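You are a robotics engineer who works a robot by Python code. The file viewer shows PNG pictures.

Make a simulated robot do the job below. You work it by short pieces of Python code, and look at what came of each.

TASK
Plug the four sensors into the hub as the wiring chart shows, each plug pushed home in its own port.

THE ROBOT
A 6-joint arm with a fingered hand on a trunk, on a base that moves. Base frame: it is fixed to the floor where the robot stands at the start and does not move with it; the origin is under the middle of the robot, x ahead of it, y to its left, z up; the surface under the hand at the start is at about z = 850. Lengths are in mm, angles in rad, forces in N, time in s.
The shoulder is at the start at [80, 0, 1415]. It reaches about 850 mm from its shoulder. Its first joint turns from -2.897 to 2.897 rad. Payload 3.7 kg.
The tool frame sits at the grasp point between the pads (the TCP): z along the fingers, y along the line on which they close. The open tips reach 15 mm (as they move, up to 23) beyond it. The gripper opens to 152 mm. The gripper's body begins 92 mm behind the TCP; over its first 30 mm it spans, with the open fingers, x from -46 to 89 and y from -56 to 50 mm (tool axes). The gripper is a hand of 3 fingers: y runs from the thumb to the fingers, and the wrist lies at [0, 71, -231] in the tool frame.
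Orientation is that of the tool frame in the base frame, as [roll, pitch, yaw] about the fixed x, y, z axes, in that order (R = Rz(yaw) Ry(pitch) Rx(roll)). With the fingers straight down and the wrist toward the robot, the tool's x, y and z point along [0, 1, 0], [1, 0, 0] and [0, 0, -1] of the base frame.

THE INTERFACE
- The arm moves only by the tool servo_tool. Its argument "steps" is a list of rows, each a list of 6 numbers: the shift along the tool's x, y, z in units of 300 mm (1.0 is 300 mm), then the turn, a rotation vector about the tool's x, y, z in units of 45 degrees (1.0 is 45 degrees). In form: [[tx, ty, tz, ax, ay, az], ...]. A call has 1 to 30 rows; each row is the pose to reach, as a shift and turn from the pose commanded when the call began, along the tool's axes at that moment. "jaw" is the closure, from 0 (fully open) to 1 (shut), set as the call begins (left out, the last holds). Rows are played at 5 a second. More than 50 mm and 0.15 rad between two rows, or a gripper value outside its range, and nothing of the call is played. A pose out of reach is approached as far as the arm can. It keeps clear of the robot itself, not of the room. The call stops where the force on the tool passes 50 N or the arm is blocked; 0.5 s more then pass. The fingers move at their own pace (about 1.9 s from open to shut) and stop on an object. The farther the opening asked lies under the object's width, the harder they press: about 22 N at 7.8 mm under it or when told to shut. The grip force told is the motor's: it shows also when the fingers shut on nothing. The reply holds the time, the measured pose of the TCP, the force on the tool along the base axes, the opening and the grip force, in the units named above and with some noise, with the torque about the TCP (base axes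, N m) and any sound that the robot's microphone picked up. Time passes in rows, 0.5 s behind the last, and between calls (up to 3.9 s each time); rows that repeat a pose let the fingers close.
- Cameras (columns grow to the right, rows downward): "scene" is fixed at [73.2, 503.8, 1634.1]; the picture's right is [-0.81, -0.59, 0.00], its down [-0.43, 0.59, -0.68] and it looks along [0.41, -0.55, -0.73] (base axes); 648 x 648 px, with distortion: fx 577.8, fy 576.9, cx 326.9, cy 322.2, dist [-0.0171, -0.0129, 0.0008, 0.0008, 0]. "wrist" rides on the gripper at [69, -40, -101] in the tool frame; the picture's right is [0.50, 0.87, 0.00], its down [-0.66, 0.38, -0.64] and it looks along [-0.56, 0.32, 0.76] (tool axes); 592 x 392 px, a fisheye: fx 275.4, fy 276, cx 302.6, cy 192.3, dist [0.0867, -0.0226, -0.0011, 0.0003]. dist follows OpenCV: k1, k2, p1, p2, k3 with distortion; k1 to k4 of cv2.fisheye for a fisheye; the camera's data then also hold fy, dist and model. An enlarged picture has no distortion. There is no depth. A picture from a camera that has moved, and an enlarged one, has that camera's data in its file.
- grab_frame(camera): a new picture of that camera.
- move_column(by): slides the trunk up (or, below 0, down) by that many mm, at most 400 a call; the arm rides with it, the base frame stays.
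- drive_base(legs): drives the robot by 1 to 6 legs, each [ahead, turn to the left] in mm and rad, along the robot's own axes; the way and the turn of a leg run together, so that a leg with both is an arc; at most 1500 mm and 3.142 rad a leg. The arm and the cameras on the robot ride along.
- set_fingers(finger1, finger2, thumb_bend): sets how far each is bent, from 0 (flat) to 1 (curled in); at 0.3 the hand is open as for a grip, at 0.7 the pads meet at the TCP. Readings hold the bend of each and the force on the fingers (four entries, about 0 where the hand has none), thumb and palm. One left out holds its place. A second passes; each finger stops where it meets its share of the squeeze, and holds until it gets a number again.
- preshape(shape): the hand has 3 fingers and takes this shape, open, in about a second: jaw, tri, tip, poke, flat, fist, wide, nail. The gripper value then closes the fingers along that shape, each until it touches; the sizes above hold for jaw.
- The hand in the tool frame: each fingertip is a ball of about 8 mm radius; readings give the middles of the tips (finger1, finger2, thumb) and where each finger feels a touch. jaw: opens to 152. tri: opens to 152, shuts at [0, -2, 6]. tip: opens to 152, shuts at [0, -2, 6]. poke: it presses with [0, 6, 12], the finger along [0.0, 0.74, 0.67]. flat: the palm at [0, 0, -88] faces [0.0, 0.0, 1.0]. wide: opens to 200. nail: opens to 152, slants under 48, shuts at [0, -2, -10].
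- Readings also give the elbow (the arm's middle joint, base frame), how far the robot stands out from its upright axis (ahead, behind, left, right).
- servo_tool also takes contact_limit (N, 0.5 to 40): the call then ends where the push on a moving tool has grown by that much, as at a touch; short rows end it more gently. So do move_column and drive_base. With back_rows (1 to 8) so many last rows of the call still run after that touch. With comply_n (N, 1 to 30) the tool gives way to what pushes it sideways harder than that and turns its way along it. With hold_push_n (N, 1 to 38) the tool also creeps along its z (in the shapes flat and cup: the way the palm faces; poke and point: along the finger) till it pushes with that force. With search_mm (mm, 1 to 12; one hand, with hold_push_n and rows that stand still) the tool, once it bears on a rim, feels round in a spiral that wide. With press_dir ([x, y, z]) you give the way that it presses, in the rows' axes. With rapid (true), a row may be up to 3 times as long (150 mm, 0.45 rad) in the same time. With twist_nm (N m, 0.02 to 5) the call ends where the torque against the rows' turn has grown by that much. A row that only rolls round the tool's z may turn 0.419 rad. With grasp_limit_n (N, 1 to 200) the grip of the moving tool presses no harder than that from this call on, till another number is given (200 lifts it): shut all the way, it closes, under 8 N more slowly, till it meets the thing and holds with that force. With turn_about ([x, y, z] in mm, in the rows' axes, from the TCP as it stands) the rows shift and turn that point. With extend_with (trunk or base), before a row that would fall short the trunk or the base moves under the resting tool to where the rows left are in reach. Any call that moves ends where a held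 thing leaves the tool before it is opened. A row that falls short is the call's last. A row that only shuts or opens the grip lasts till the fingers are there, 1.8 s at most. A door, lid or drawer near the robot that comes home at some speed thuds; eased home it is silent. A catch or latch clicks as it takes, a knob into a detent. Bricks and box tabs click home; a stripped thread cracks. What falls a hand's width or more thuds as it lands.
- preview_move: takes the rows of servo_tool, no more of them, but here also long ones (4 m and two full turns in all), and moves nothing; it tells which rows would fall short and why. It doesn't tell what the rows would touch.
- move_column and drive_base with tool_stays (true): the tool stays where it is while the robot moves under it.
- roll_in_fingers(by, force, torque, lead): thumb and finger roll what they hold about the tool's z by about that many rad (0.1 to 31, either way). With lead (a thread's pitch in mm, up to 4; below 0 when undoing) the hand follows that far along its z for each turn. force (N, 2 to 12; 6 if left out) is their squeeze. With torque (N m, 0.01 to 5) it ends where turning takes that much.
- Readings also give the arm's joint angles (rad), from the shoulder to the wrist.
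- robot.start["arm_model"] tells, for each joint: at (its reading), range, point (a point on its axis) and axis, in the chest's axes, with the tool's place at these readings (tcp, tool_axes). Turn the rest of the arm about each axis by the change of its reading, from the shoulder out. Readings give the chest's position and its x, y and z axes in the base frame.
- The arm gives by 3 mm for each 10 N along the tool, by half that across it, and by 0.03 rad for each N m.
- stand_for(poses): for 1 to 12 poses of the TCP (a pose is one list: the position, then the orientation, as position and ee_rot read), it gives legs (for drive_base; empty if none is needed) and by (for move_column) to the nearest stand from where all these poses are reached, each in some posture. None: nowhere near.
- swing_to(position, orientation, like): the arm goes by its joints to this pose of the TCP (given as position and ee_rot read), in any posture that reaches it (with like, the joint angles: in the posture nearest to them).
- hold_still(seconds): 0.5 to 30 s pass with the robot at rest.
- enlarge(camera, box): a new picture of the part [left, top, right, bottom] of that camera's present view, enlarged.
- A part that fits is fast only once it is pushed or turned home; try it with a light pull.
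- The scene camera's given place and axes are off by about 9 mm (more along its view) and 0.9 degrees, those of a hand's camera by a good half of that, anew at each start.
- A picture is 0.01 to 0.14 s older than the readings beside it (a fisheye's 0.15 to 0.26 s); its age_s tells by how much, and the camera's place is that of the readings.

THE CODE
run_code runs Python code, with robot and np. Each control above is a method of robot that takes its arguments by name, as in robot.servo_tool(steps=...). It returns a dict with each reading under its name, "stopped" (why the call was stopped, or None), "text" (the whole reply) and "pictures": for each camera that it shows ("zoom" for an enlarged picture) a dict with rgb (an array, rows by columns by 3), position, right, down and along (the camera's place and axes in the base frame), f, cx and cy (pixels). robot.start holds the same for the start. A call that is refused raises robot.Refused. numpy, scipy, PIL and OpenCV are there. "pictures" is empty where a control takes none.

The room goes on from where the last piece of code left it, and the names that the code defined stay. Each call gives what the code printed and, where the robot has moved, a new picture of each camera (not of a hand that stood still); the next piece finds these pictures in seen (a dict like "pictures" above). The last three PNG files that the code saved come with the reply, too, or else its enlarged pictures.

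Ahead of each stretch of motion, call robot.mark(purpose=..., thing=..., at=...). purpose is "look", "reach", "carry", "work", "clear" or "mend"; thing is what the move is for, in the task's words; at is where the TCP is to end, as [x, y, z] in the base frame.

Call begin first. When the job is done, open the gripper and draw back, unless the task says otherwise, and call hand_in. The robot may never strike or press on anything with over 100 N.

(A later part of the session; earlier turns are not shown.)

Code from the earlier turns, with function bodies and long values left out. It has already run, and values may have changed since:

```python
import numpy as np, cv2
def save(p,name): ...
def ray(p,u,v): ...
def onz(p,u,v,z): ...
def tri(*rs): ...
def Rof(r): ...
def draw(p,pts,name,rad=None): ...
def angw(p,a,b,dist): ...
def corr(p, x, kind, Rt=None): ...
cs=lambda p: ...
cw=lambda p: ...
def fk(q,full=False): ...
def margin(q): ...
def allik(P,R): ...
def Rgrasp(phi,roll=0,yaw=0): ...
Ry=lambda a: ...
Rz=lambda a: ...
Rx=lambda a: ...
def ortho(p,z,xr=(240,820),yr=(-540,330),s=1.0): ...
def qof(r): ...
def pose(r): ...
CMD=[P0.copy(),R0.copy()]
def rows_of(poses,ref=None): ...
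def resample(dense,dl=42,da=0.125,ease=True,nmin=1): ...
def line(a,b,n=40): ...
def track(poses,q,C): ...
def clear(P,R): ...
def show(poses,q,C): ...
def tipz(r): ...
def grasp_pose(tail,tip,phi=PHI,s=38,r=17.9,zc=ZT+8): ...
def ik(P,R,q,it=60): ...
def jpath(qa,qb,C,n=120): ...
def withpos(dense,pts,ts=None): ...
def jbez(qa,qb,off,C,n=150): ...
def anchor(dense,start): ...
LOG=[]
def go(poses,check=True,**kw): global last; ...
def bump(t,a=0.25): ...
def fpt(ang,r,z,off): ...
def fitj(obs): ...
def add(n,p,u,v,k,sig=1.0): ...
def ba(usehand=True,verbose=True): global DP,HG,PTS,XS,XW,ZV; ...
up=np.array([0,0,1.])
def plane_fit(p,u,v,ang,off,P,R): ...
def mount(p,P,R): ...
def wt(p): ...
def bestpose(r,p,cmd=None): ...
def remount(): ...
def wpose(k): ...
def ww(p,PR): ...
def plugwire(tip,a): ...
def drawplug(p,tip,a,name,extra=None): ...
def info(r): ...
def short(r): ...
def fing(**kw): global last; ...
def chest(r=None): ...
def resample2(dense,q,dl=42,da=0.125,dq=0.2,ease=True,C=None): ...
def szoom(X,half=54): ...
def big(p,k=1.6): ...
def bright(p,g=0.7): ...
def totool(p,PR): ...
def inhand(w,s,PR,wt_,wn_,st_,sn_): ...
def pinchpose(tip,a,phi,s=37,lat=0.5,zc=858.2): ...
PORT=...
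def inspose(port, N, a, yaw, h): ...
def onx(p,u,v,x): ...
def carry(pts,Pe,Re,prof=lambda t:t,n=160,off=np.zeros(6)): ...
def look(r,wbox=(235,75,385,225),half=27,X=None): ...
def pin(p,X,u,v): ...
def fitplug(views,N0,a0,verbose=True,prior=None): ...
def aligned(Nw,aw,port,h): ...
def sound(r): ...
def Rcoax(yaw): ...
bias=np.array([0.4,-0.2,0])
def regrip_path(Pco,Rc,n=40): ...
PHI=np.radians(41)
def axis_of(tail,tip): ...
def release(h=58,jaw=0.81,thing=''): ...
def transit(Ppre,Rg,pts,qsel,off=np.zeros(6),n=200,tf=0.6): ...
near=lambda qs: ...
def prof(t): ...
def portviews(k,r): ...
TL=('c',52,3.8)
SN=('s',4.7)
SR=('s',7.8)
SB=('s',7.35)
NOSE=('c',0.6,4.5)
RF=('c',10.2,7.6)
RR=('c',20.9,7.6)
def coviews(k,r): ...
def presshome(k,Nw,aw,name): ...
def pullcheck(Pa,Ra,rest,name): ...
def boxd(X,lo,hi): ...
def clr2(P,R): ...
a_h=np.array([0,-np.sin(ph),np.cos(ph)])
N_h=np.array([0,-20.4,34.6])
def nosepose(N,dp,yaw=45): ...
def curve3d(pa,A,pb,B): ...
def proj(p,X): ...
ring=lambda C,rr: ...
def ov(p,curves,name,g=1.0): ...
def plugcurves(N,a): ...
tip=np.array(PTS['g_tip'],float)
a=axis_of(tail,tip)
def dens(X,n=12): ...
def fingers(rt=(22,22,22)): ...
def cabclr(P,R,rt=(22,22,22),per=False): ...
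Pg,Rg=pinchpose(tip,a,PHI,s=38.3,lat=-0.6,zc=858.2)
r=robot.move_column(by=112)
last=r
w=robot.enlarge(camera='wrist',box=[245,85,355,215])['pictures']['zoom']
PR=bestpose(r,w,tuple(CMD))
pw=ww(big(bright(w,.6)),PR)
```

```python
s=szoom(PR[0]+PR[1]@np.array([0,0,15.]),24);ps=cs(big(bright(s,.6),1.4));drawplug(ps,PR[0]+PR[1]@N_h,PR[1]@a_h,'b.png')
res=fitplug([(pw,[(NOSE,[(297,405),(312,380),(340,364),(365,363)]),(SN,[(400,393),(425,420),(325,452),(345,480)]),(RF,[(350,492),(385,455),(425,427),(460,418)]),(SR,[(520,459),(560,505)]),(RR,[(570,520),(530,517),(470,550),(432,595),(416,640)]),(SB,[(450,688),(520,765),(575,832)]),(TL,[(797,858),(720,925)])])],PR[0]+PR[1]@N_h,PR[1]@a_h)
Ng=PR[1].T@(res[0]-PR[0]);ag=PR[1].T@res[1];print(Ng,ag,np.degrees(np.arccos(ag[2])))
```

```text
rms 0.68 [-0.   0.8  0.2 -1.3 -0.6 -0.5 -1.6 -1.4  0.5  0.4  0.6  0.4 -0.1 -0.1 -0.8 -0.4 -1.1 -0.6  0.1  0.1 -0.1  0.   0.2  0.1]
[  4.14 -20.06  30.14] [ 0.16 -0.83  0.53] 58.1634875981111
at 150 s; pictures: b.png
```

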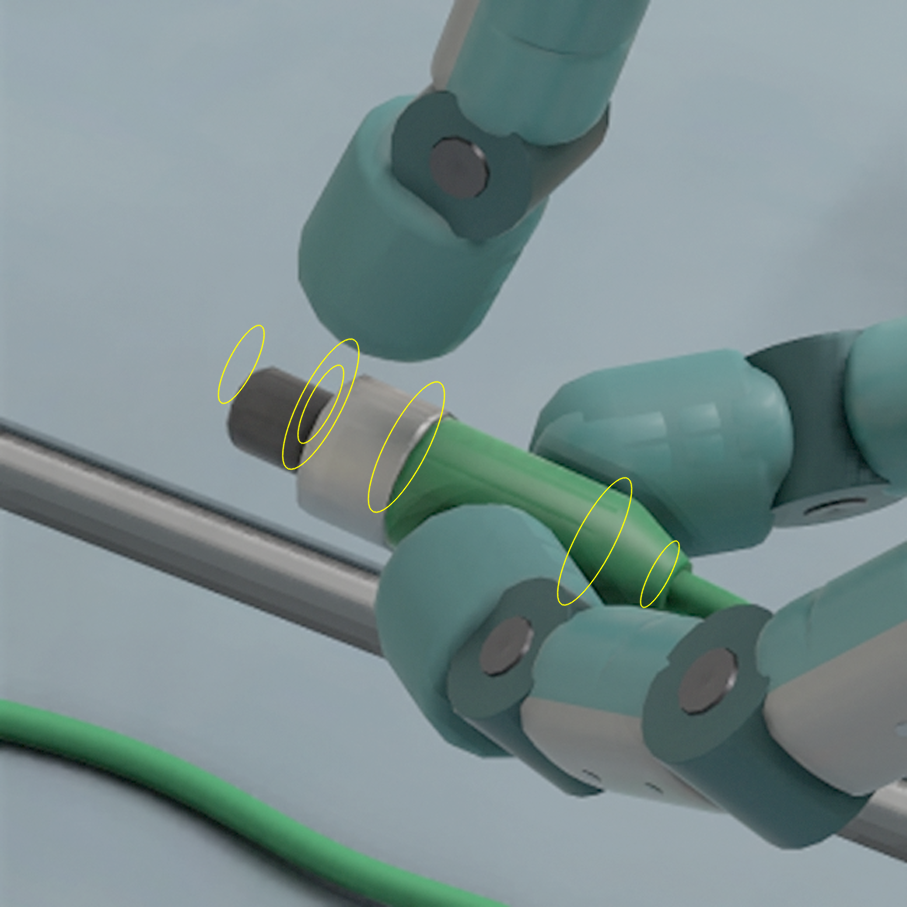

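```python
W_=[(NOSE,[(297,405),(312,380),(340,364),(365,363)]),(SN,[(400,393),(425,420),(325,452),(345,480)]),(RF,[(350,492),(385,455),(425,427),(460,418)]),(SR,[(520,459),(560,505)]),(RR,[(570,520),(530,517),(470,550),(432,595),(416,640)]),(SB,[(450,688),(520,765),(575,832)]),(TL,[(797,858),(720,925)])]
S_=[(NOSE,[(229,420),(240,388),(268,367)]),(SN,[(300,378),(328,392),(255,455),(290,470)]),(RF,[(298,490),(310,435),(335,395),(362,377)]),(RR,[(385,520),(400,468),(425,430),(450,415)]),(SB,[(500,441),(560,469),(620,497)]),(TL,[(691,567)])]
res=fitplug([(pw,W_),(ps,S_)],PR[0]+PR[1]@np.array([0,-16,34.]),PR[1]@np.array([0,-.66,.75]))
Ng=PR[1].T@(res[0]-PR[0]);ag=PR[1].T@res[1];print(Ng,ag,np.degrees(np.arccos(ag[2])))
```

```text
rms 0.42 [-0.3 -0.6 -0.4  0.  -0.3 -0.3 -1.5 -1.3  0.2  0.3  0.2  0.3  0.1  0.  -0.1  0.2 -0.   0.2  0.2  0.3 -0.1 -0.  -0.1 -0.2 -0.9 -1.1 -0.2 -0.1 -0.2
 -0.  -0.2  0.2 -0.1 -0.1  0.1  0.2 -0.1 -0.1 -0.1  0.   0.  -0.  -0.2]
[ -0.2  -15.83  35.73] [ 0.01 -0.7   0.71] 44.48706864400388
at 150 s; pictures: none, as the robot has not moved
```

```python
Ng=np.array([0,-17.2,35.3]);ag=np.array([0,-np.sin(np.radians(45.5)),np.cos(np.radians(45.5))])
Pe,Re=inspose(PORT[4],Ng,ag,np.radians(52),90)
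d=carry([(466,-300,988),(477,-200,1005)],Pe,Re,prof=lambda t:t-0.04*np.sin(np.pi*t))
path=resample2(d,qof(last),dl=24,da=.11,dq=.17)
Q=track(path,qof(last),chest())
for (P,R),q in zip(path,Q): print((P+R@Ng).round(0),(R@ag).round(2),q[:6].round(2),'m%.2f'%margin(q[:6]),min(cabclr(P,R,(15,15,21.5)).values()),clr2(P,R).round(0))
print(len(path));print(robot.preview_move(steps=rows_of(path))['text'])
```

```text
[ 502. -380.  971.] [1.   0.03 0.05] [ 1.16  0.42  0.99  1.59 -1.19  1.4 ] m0.81 163 [195. 161. 149. 173. 103.]
[ 502. -363.  971.] [ 0.99  0.12 -0.01] [ 1.15  0.43  1.03  1.5  -1.26  1.48] m0.74 156 [196. 154. 147. 173. 106.]
[ 501. -346.  972.] [ 0.98  0.21 -0.07] [ 1.13  0.44  1.07  1.42 -1.33  1.54] m0.68 148 [197. 147. 141. 173. 109.]
[ 500. -329.  973.] [ 0.95  0.29 -0.13] [ 1.1   0.46  1.1   1.34 -1.4   1.6 ] m0.61 140 [198. 141. 131. 173. 112.]
[ 498. -312.  974.] [ 0.91  0.36 -0.2 ] [ 1.07  0.47  1.14  1.27 -1.46  1.65] m0.54 133 [199. 134. 122. 173. 114.]
[ 497. -296.  974.] [ 0.86  0.43 -0.27] [ 1.03  0.48  1.18  1.2  -1.52  1.7 ] m0.48 127 [200. 123. 114. 173. 117.]
[ 495. -280.  974.] [ 0.81  0.48 -0.34] [ 0.98  0.5   1.21  1.13 -1.58  1.75] m0.42 121 [200. 110. 107. 174. 120.]
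[ 494. -264.  975.] [ 0.74  0.53 -0.41] [ 0.93  0.51  1.24  1.05 -1.64  1.79] m0.37 117 [200.  97. 101. 176. 122.]
[ 492. -249.  975.] [ 0.67  0.56 -0.48] [ 0.87  0.52  1.27  0.98 -1.7   1.83] m0.31 109 [200.  84.  96. 178. 125.]
[ 491. -235.  975.] [ 0.6   0.58 -0.56] [ 0.81  0.53  1.3   0.9  -1.75  1.87] m0.26 96 [196.  72.  92. 174. 127.]
[ 489. -221.  975.] [ 0.52  0.58 -0.63] [ 0.74  0.55  1.32  0.82 -1.79  1.9 ] m0.22 84 [185.  61.  91. 170. 129.]
[ 488. -207.  975.] [ 0.44  0.57 -0.69] [ 0.67  0.56  1.33  0.74 -1.83  1.93] m0.18 73 [173.  50.  90. 169. 130.]
[ 487. -194.  975.] [ 0.36  0.54 -0.76] [ 0.59  0.56  1.34  0.65 -1.86  1.96] m0.15 62 [163.  40.  91. 171. 131.]
[ 487. -181.  974.] [ 0.29  0.5  -0.82] [ 0.51  0.57  1.34  0.55 -1.89  1.98] m0.12 52 [152.  33.  92. 177. 132.]
[ 487. -169.  973.] [ 0.21  0.44 -0.87] [ 0.43  0.58  1.34  0.45 -1.9   2.  ] m0.11 43 [142.  27.  92. 185. 132.]
[ 487. -157.  972.] [ 0.15  0.37 -0.92] [ 0.34  0.59  1.32  0.34 -1.9   2.03] m0.10 37 [133.  25.  91. 194. 131.]
[ 488. -146.  971.] [ 0.1   0.29 -0.95] [ 0.26  0.59  1.29  0.24 -1.89  2.06] m0.11 34 [123.  25.  91. 202. 131.]
[ 489. -135.  970.] [ 0.05  0.2  -0.98] [ 0.18  0.6   1.24  0.13 -1.87  2.09] m0.13 34 [115.  24.  90. 212. 130.]
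[ 491. -124.  970.] [ 0.02  0.1  -0.99] [ 0.1   0.61  1.19  0.02 -1.84  2.14] m0.16 37 [107.  23.  89. 224. 129.]
[ 492. -117.  969.] [ 0.    0.03 -1.  ] [ 0.05  0.62  1.14 -0.05 -1.82  2.18] m0.19 42 [103.  22.  88. 233. 128.]
[ 493. -113.  969.] [ 0.  0. -1.] [ 0.02  0.63  1.12 -0.08 -1.81  2.19] m0.20 41 [101.  21.  87. 237. 127.]
21
every row is in reach
fingertips at the last pose, as now bent (base frame): [[506.0, -118.0, 1008.0], [485.0, -103.0, 1009.0], [509.0, -94.0, 988.0]]
at 150 s; pictures: scene, wrist
```

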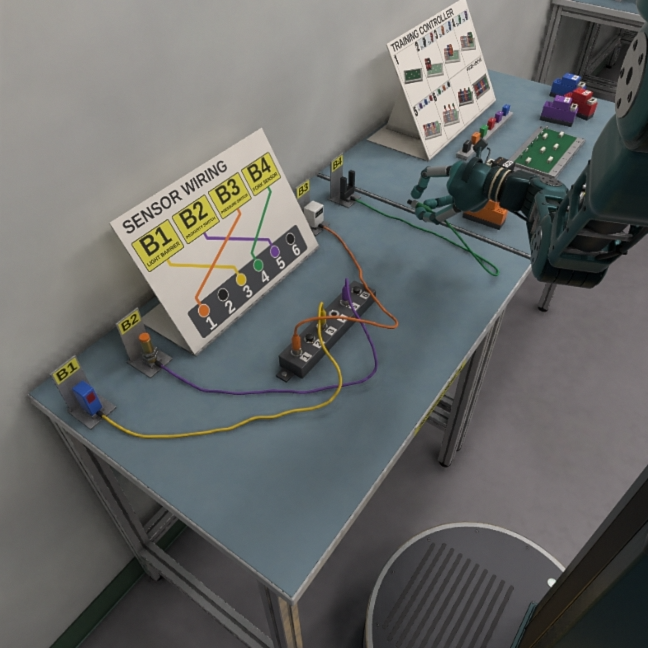

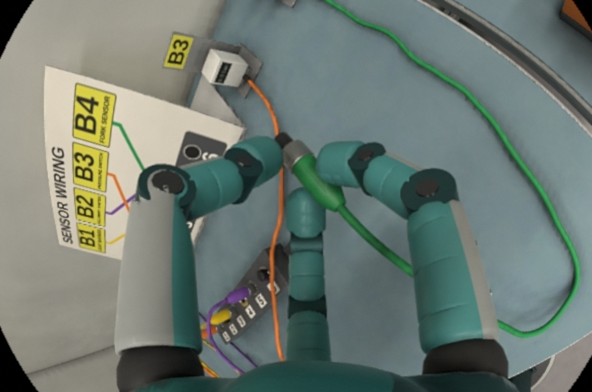

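```python
r=go(path)
w=robot.enlarge(camera='wrist',box=[245,85,355,215])['pictures']['zoom']
PR=bestpose(r,w,tuple(CMD));pw=ww(big(bright(w,.6)),PR)
drawplug(pw,PR[0]+PR[1]@Ng,PR[1]@ag,'a.png')
s=szoom(PORT[4]+up*80,55);ps=cs(big(bright(s,.6),1.4));drawplug(ps,PR[0]+PR[1]@Ng,PR[1]@ag,'b.png')
```

```text
t: 155.5
position: [502.2, -103.7, 1005.9]
ee_rot: [2.354, -0.004, -0.659]
ft_force: [0.4, 0.6, -1.0]
torque: [0.01, -0.03, -0.04]
gripper_width: 17.0
finger_force: 8.3
bend: [0.67, 0.67, 0.62]
finger forces: [8.2, 8.4, 0.0, 0.0, 0.0, 0.0]
fingertips: [[13.3, 7.2, 6.3], [-12.3, 7.5, 6.3], [0.0, -21.3, 6.2]]
touch: [[6.8, 8.2, 7.0], [-7.7, 7.7, 6.8], -]
joint angles: [0.026, 0.621, 0.0, 1.136, -0.077, -1.808, 2.189]
err [ 1.42 -0.84 -0.31] [ 0.15 -0.41  0.24]
at 156 s; pictures: scene, wrist, a.png, b.png
```

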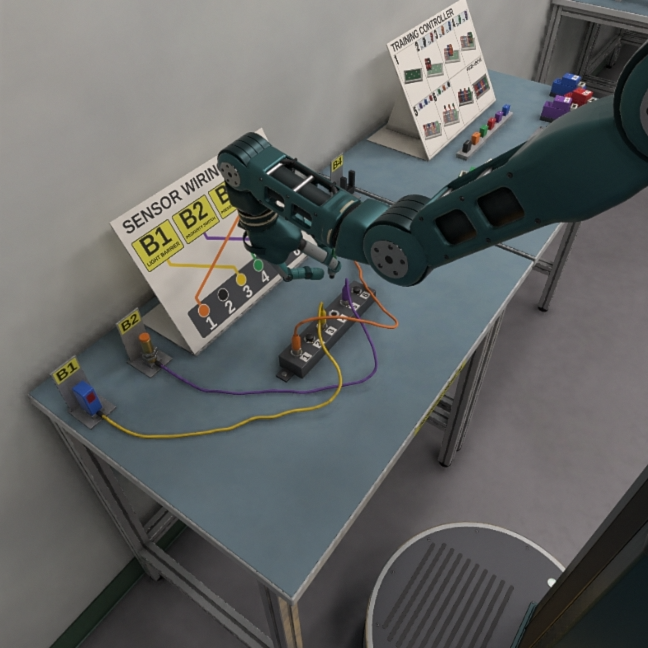

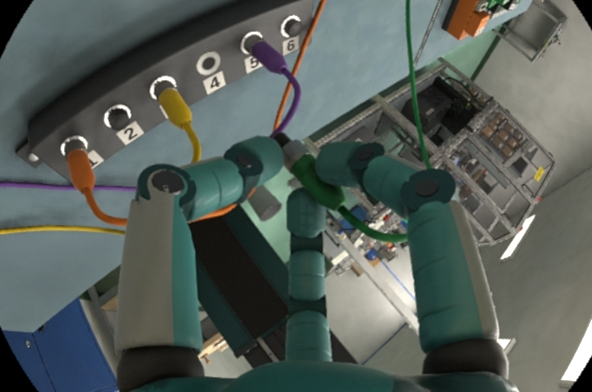

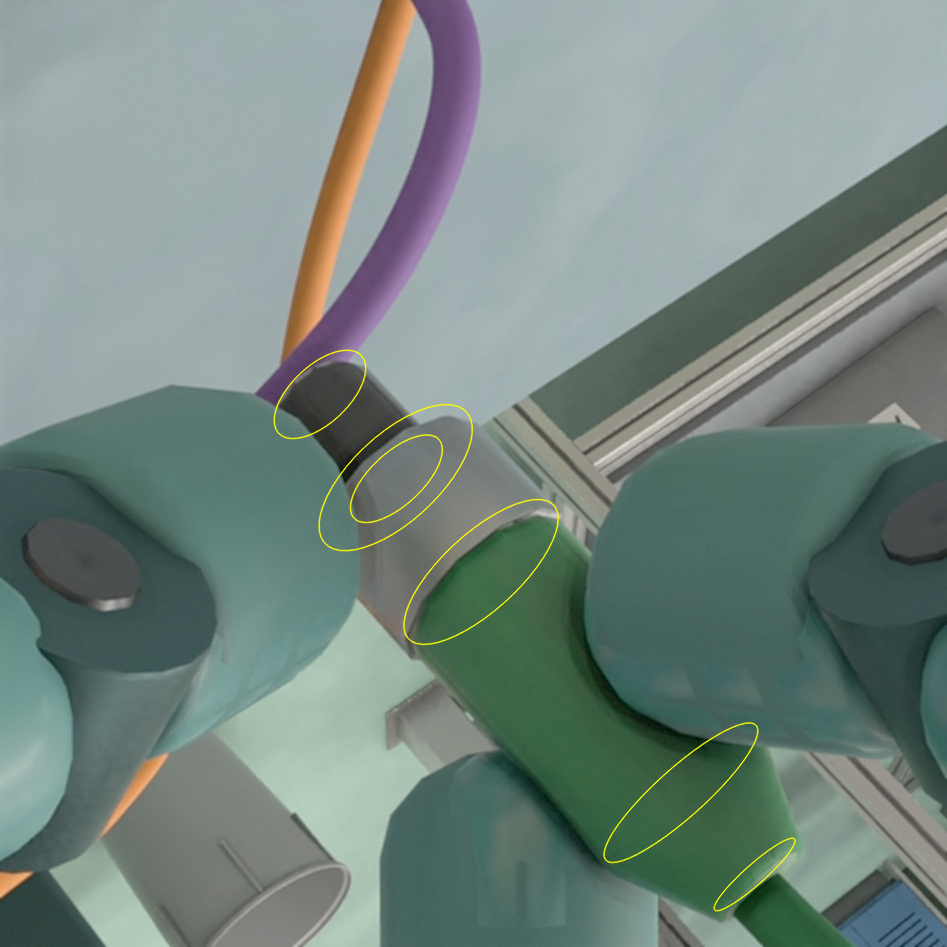

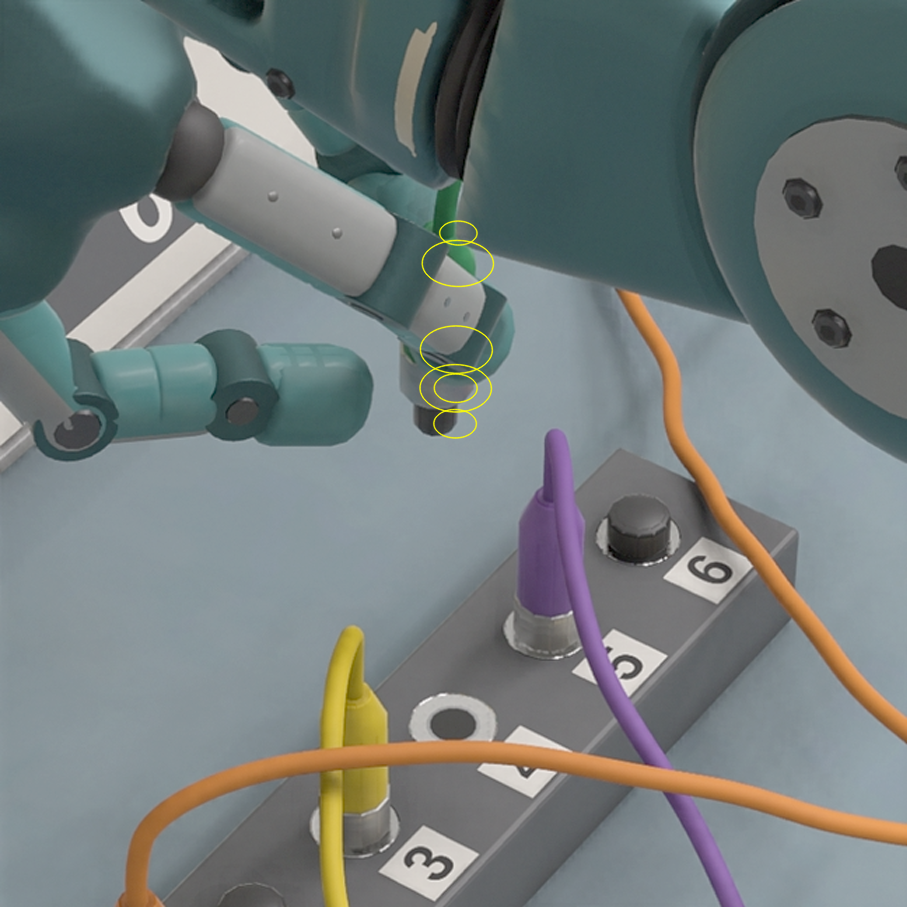

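```python
r=robot.move_column(by=-72);last=r;LOG.append(r)
CMD[0]=CMD[0]-up*72
print(r['text'])
pw,ps,PR=portviews(4,r)
```

```text
t: 157.0
position: [501.9, -103.7, 936.1]
ee_rot: [2.352, -0.002, -0.659]
ft_force: [0.0, -0.2, -0.4]
torque: [0.05, -0.01, 0.01]
gripper_width: 17.0
finger_force: 7.9
shape: fingers
bend: [0.67, 0.67, 0.62]
finger forces: [8.2, 8.3, 0.0, 0.1, 0.0, 0.0]
fingertips: [[13.3, 7.2, 6.3], [-12.3, 7.5, 6.3], [0.0, -21.3, 6.2]]
touch: [[7.3, 7.8, 7.7], [-8.2, 8.9, 7.2], -]
joint angles: [0.026, 0.625, 0.0, 1.131, -0.077, -1.808, 2.189]
elbow: [309.0, -6.2, 1135.0]
trunk travel left (down, up): [-751.0, 89.0]
robot x, y, heading: [1.1, 0.9, 0.003]
stands out: [654.0, 268.0, 304.0, 304.0]
chest position: [1.2, 0.4, 1390.7]
chest axes: [[1.0, 0.0, -0.0001], [0.0, 1.0, 0.0], [0.0001, 0.0, 1.0]]
port px [[185.07 254.63]] [[470.83 717.29]]
at 157 s; pictures: scene, wrist, a.png, b.png
```

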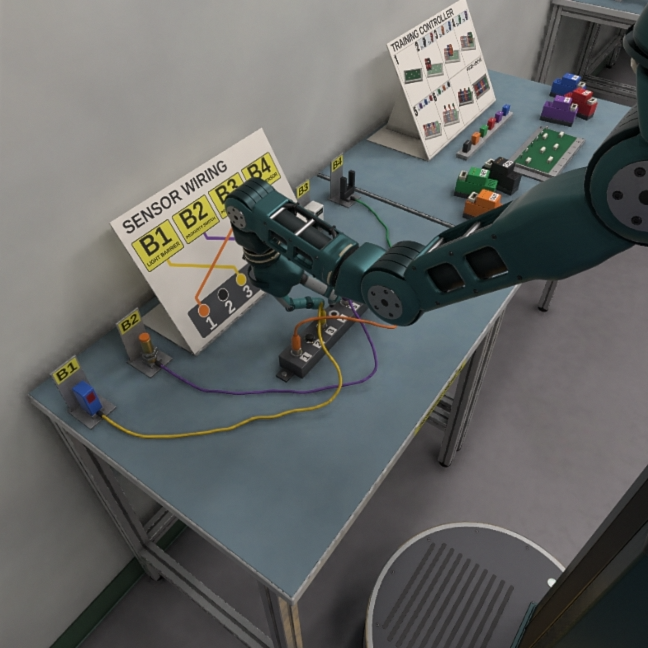

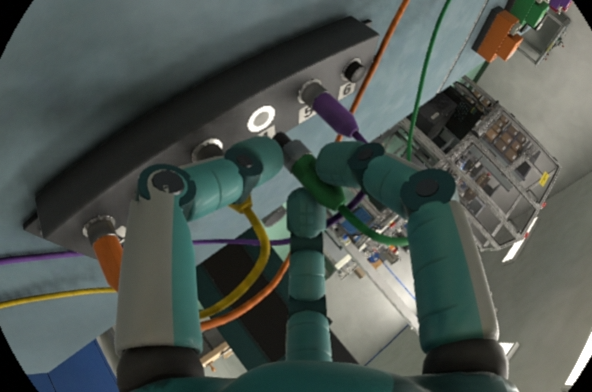

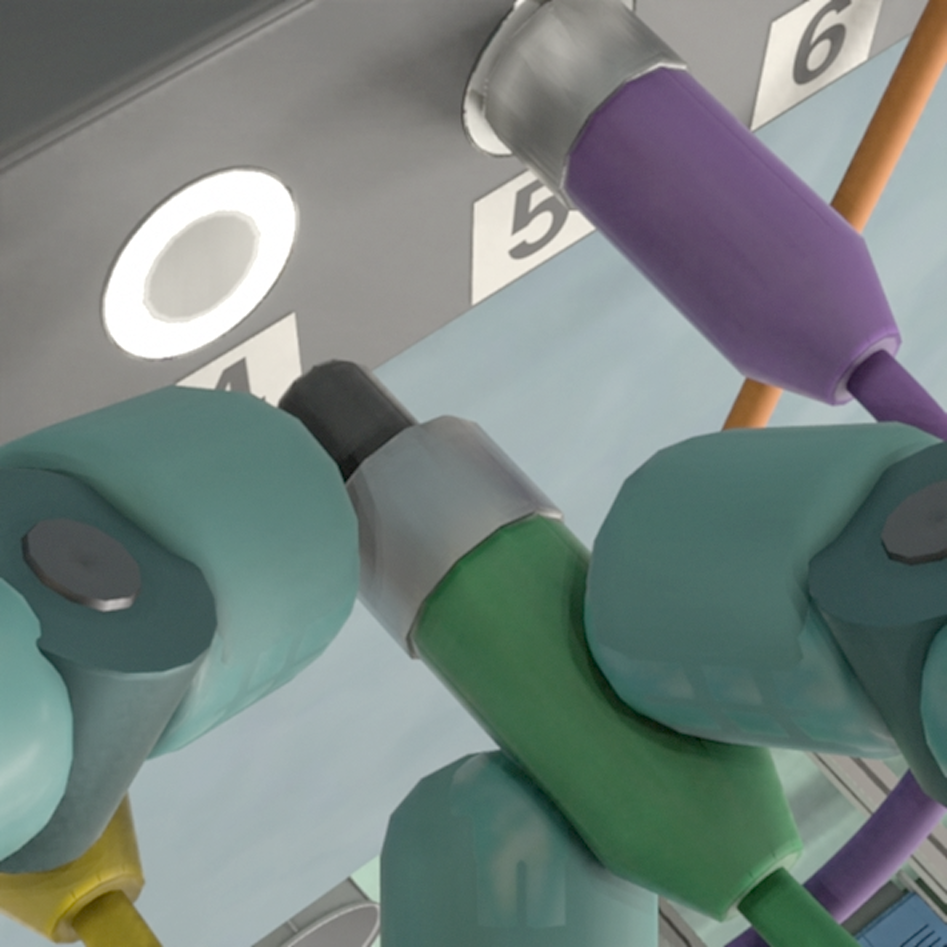

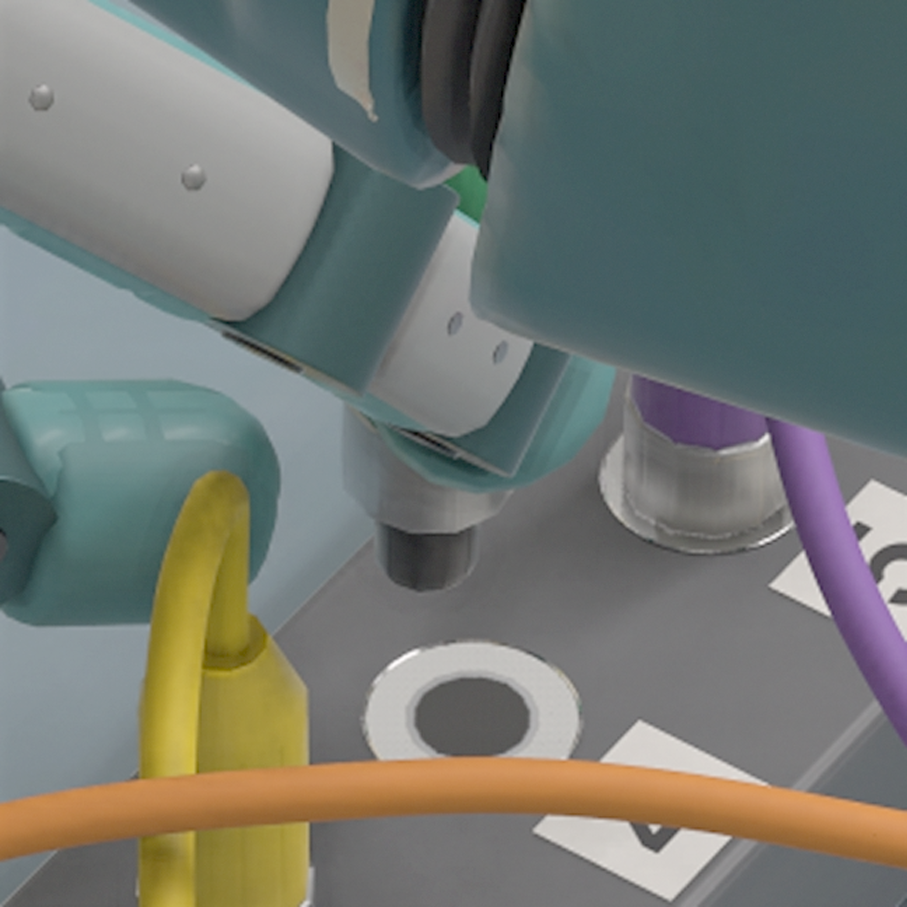

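```python
pw2=pin(pw,PORT[4],201,265); ps2=pin(ps,PORT[4],472,716)
W_=[(NOSE,[(280,403),(295,381),(318,364),(345,361)]),(SN,[(385,388),(412,420),(315,436),(338,468)]),(RF,[(347,484),(375,452),(412,426),(447,416)]),(SR,[(510,457),(548,498),(370,595),(400,638)]),(RR,[(560,517),(530,515),(490,532),(455,562),(420,605),(412,645)]),(SB,[(450,690),(520,768),(575,835),(575,537)]),(TL,[(802,850),(724,919)])]
S_=[(NOSE,[(382,567),(400,584),(428,592),(455,585),(474,567)]),(SN,[(376,535),(376,552),(479,535),(479,552)]),(RF,[(345,487),(375,520),(420,533),(465,530),(495,512)]),(SR,[(341,420),(342,470)])]
res=fitplug([(pw2,W_),(ps2,S_)],PR[0]+PR[1]@Ng,PR[1]@ag)
Nw,aw=res[:2]
print(Nw-PORT[4],aw,np.degrees(np.arccos(-aw[2])))
print(PR[1].T@(Nw-PR[0]),PR[1].T@aw, PR[0]-CMD[0])
drawplug(pw2,Nw,aw,'a.png');drawplug(ps2,Nw,aw,'b.png')
```

```text
pin shift [ 0.64  0.68 -1.21]
pin shift [ 0.04  0.13 -0.08]
rms 0.57 [-0.5 -0.6 -0.5  0.1 -0.3 -0.5 -2.6 -2.2  0.2  0.1  0.2  0.3 -0.  -0.1 -0.7 -0.2  0.2  0.2 -0.   0.   0.   0.3  0.  -0.1  0.2 -0.2 -0.1 -0.1  0.1
 -0.1 -0.3 -0.2 -0.1 -0.1 -0.2 -0.1 -0.  -0.1  0.1  0.2  0.1  0.3  0.2 -0. ]
[ 3.92  1.73 19.29] [ 0.02  0.01 -1.  ] 1.540382123556632
[  0.92 -19.07  33.07] [ 0.01 -0.73  0.69] [ 1.26 -0.02  1.09]
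at 157 s; pictures: a.png, b.png
```

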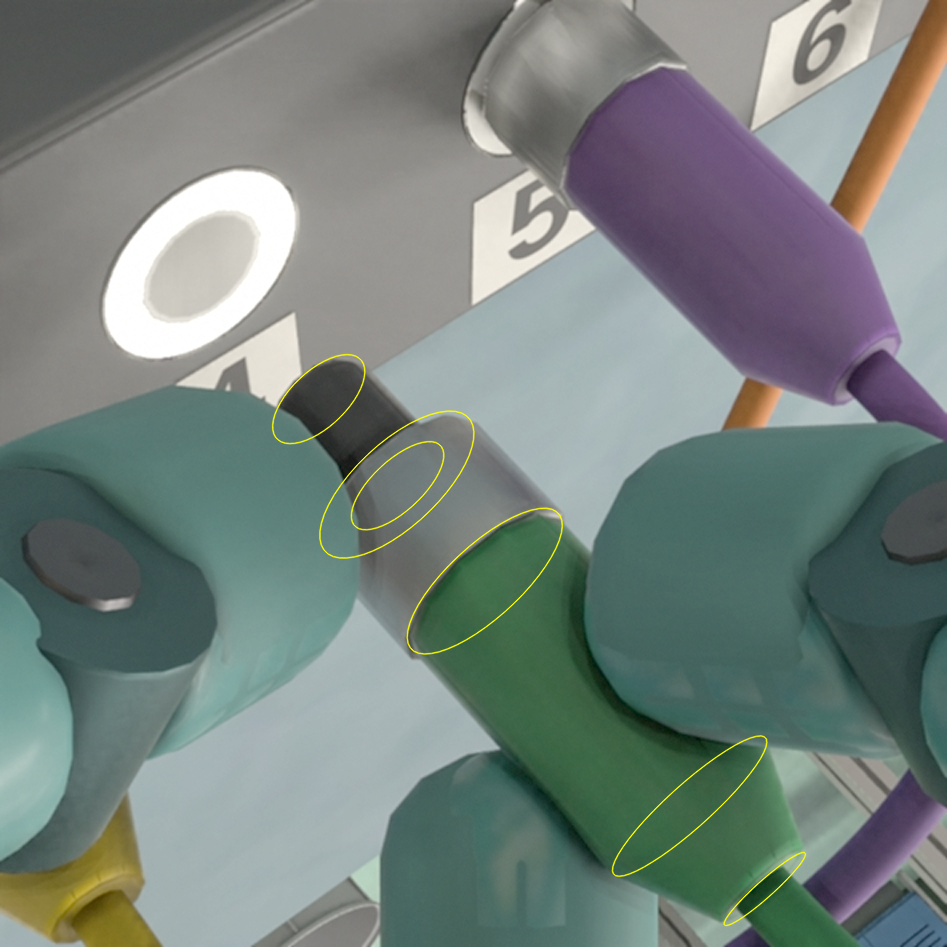

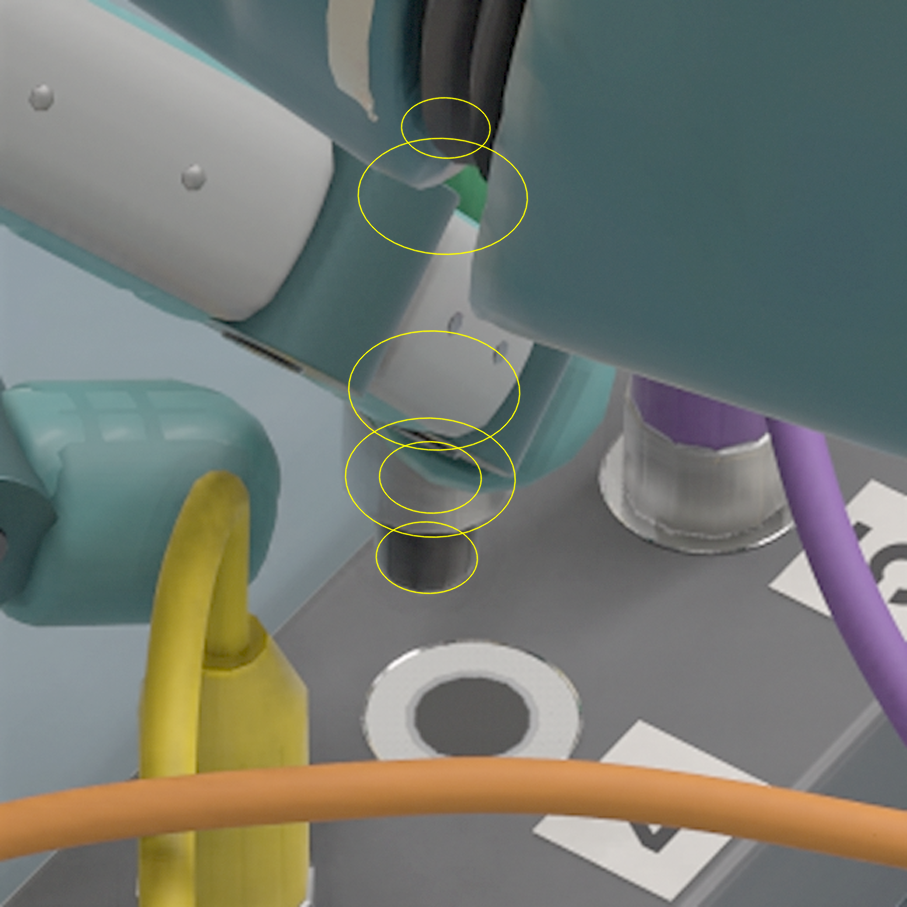

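```python
W_[1]=(SN,[(385,388),(412,420)])
res=fitplug([(pw2,W_),(ps2,S_)],Nw,aw)
Nw,aw=res[:2]
print(Nw-PORT[4],aw,np.degrees(np.arccos(-aw[2])))
assert np.linalg.norm(Nw-PORT[4]-[3.9,1.7,19.3])<1.5
Pa,Ra=aligned(Nw,aw,PORT[4],0)
print(Pa,cabclr(Pa-up*4.5,Ra,(15,15,21.5),True))
robot.mark(purpose="work",thing="green sensor's plug into port 4",at=[float(x) for x in Pa-up*5.6])
r=go([(Pa+up*z,Ra) for z in (14,9,5,2.5,0.5,-1,-2.5,-4,-5.2,-6.4,-7.5,-8.5)],contact_limit=6.5)
pw,ps,PR=portviews(4,r)
```

```text
rms 0.25 [-0.5 -0.6 -0.6 -0.  -0.1 -0.3  0.2  0.1  0.1  0.3  0.1 -0.  -0.8 -0.3  0.1  0.2 -0.   0.   0.   0.3 -0.  -0.   0.2 -0.1 -0.1 -0.2  0.1 -0.1 -0.3
 -0.1 -0.  -0.2 -0.2 -0.1 -0.  -0.   0.1  0.2  0.1  0.3  0.2 -0.1]
[ 3.81  1.9  19.34] [ 0.02  0.02 -1.  ] 1.4068506769113422
[ 497.6  -104.15  914.64] {'o': [70, 27, 56], 'y': [33, -1, 24], 'p': [21, 18, 51], 'O': [102, 63, 51], 'Y': [27, 9, 4], 'P': [15, 31, 38]}
t: 160.3
position: [499.0, -103.5, 909.9]
ee_rot: [2.326, 0.007, -0.663]
ft_force: [-0.6, 0.0, 1.7]
torque: [0.01, -0.02, 0.04]
gripper_width: 17.0
finger_force: 8.7
bend: [0.67, 0.67, 0.62]
finger forces: [9.2, 8.8, 0.0, 0.0, 0.0, 0.1]
fingertips: [[12.9, 7.1, 5.2], [-13.4, 6.8, 5.4], [0.0, -21.3, 6.2]]
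touch: [[6.8, 7.9, 7.4], [-6.9, 8.2, 6.5], -]
joint angles: [0.021, 0.634, 0.0, 1.007, -0.093, -1.716, 2.201]
stopped in row 12: the force on the tool changed by as much as was asked; the commanded pose now lies on the row's line, as far along as the tool got
err [1.4  0.65 3.76] [0.25 0.06 0.01]
port px [[350.99 432.74]] [[470.83 717.29]]
at 160 s; pictures: scene, wrist, a.png, b.png
```

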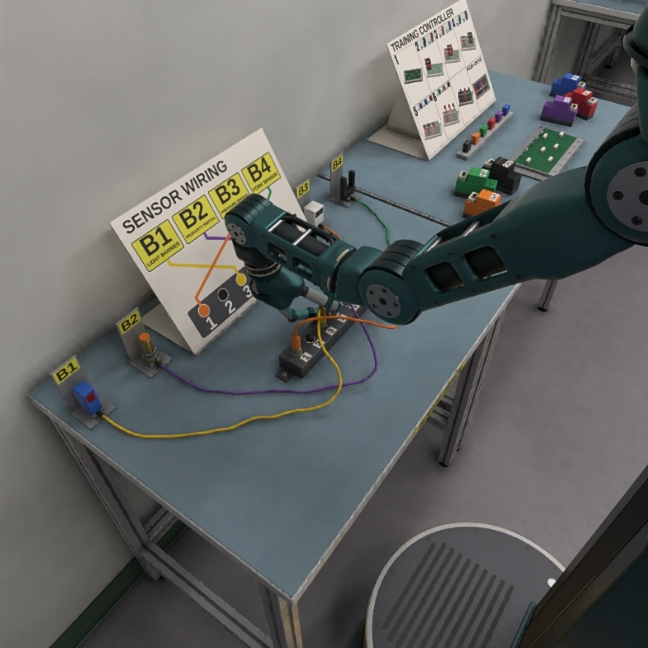

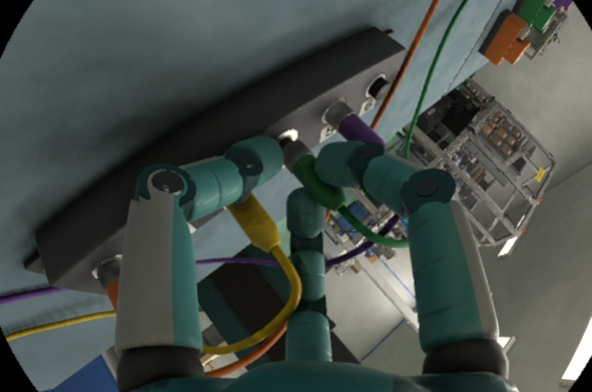

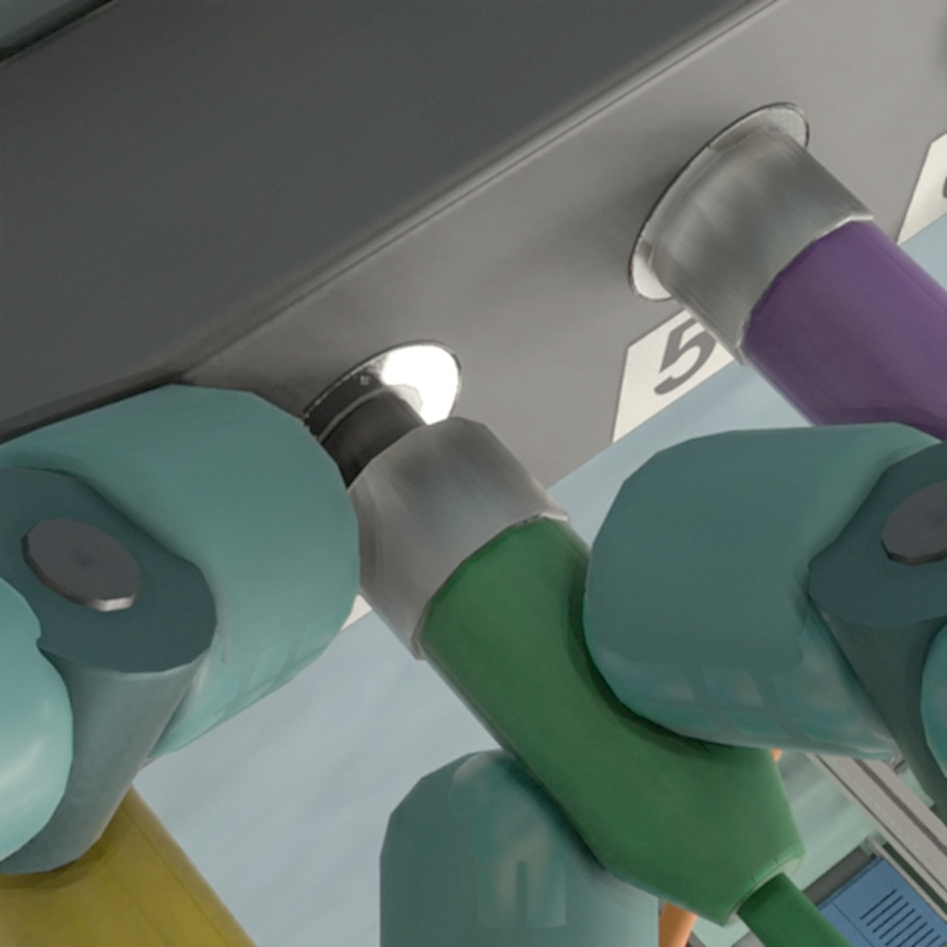

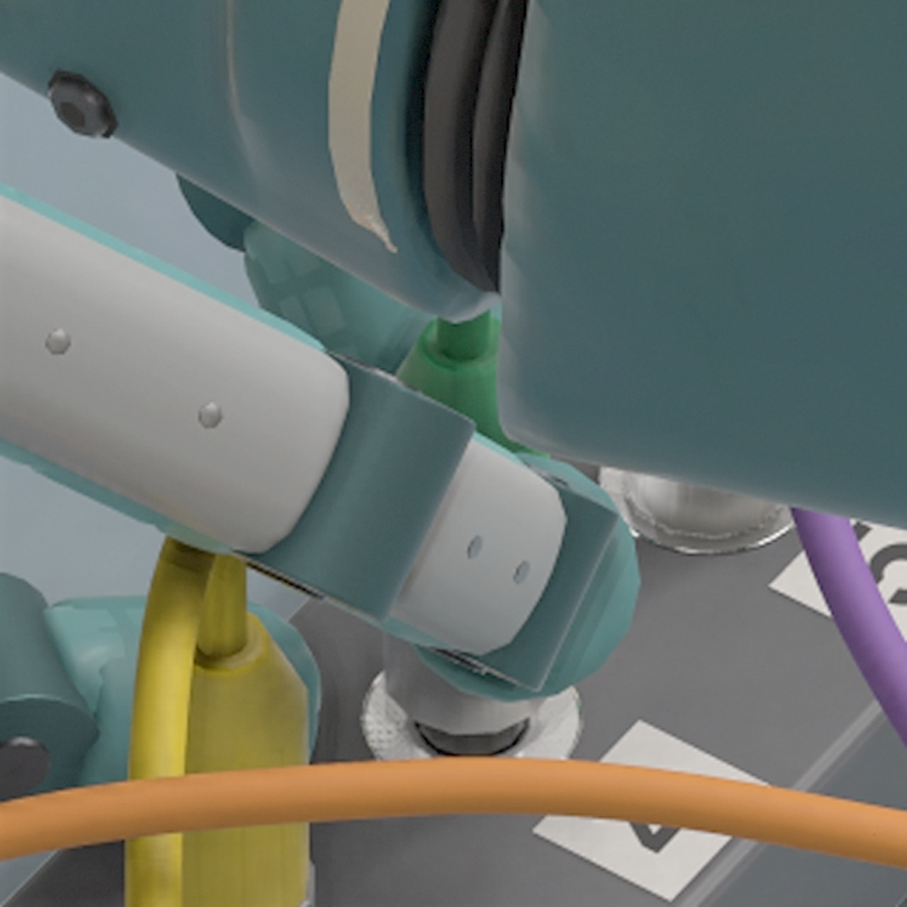

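```python
CMD[:]=[Pa-up*5.7,Ra.copy()]
Rc=Rcoax(np.radians(62)); Pco=PORT[4]+bias+up*39.2
path=resample2(regrip_path(Pco,Rc),qof(last),dl=4,da=.12,dq=.17)
Q=track(path,qof(last),chest())
for (P,R),q in zip(path,Q):
    c=cabclr(P,R,(21.5,21.5,21.5),True); print(P.round(1),'m%.2f'%margin(q[:6]),{k:c[k] for k in 'ypYP'})
print(robot.preview_move(steps=rows_of([(CMD[0]+up*0.8,CMD[1].copy())]+path))['text'])
```

```text
[ 497.5 -104.5  910.2] m0.27 {'y': [39, 5, 23], 'p': [17, 12, 51], 'Y': [33, 13, 4], 'P': [11, 33, 39]}
[ 497.3 -105.4  912.8] m0.23 {'y': [40, 13, 19], 'p': [15, 8, 50], 'Y': [34, 16, 3], 'P': [10, 32, 40]}
[ 497.  -106.5  915.1] m0.21 {'y': [41, 19, 16], 'p': [14, 2, 50], 'Y': [36, 18, 3], 'P': [9, 31, 41]}
[ 496.7 -107.8  917.1] m0.20 {'y': [42, 24, 12], 'p': [13, -3, 49], 'Y': [37, 20, 3], 'P': [8, 29, 41]}
[ 495.9 -109.1  918. ] m0.19 {'y': [43, 26, 10], 'p': [12, -8, 48], 'Y': [38, 21, 3], 'P': [7, 28, 41]}
[ 494.9 -110.5  918.5] m0.19 {'y': [44, 28, 7], 'p': [10, -12, 47], 'Y': [38, 23, 2], 'P': [6, 27, 41]}
[ 493.9 -112.   918.6] m0.19 {'y': [44, 30, 6], 'p': [9, -6, 46], 'Y': [39, 25, 2], 'P': [5, 25, 40]}
[ 493.4 -113.   918.5] m0.19 {'y': [45, 32, 6], 'p': [8, -2, 45], 'Y': [39, 26, 2], 'P': [4, 25, 40]}
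[ 493.1 -113.4  918.4] m0.19 {'y': [45, 32, 6], 'p': [7, -1, 45], 'Y': [40, 26, 2], 'P': [4, 24, 39]}
every row is in reach
fingertips at the last pose, as now bent (base frame): [[503.0, -126.0, 914.0], [480.0, -113.0, 914.0], [505.0, -94.0, 914.0]]
at 160 s; pictures: scene, wrist
```

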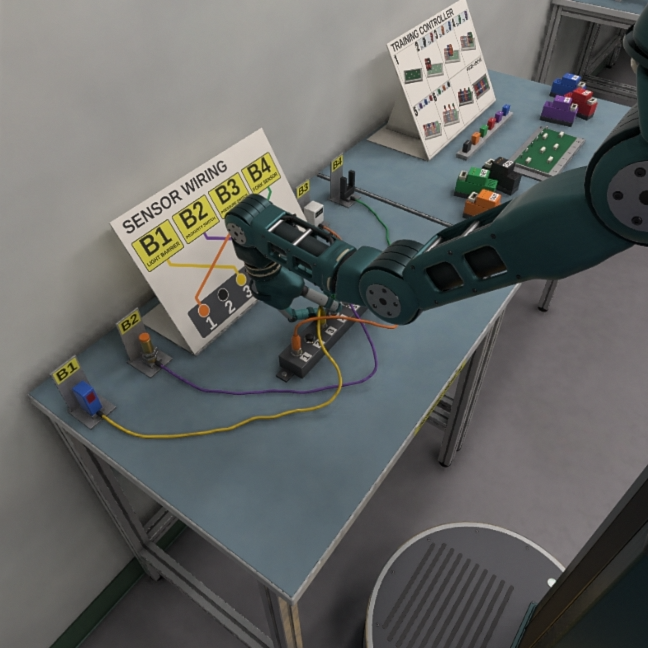

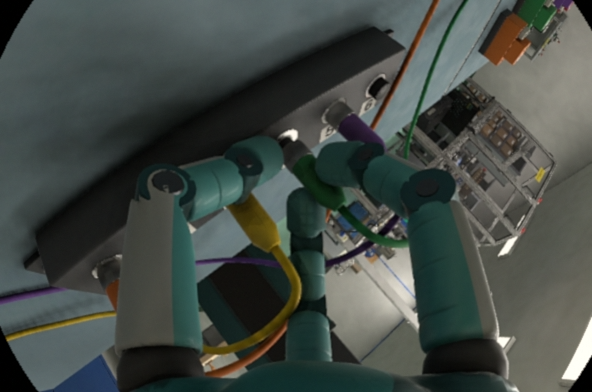

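```python
Rc=Rcoax(np.radians(60))
path=resample2(regrip_path(Pco,Rc),qof(last),dl=4,da=.11,dq=.16)
robot.mark(purpose="reach",thing="green sensor's plug standing in port 4",at=[float(x) for x in Pco])
r=go([(CMD[0]+up*0.8,CMD[1].copy())]+path,jaw=0.82)
pw,ps,PR=coviews(4,r)
```

```text
t: 163.1
position: [494.6, -114.1, 920.5]
ee_rot: [-3.14, -0.006, -0.521]
ft_force: [0.3, 0.2, -0.3]
torque: [0.04, 0.03, -0.03]
gripper_width: 27.8
finger_force: 0.0
bend: [0.62, 0.63, 0.62]
finger forces: [0.1, 0.0, 0.0, 0.0, 0.1, 0.0]
fingertips: [[19.9, 11.1, 6.4], [-19.5, 10.6, 6.1], [0.0, -21.3, 6.2]]
joint angles: [0.433, 0.38, 0.0, 1.566, 0.719, -1.796, 1.88]
err [ 1.5 -0.7  2.1] [-0.09 -0.34  0.15]
port px [[409.23 217.01]] [[470.83 717.29]]
at 163 s; pictures: scene, wrist, a.png, b.png
```

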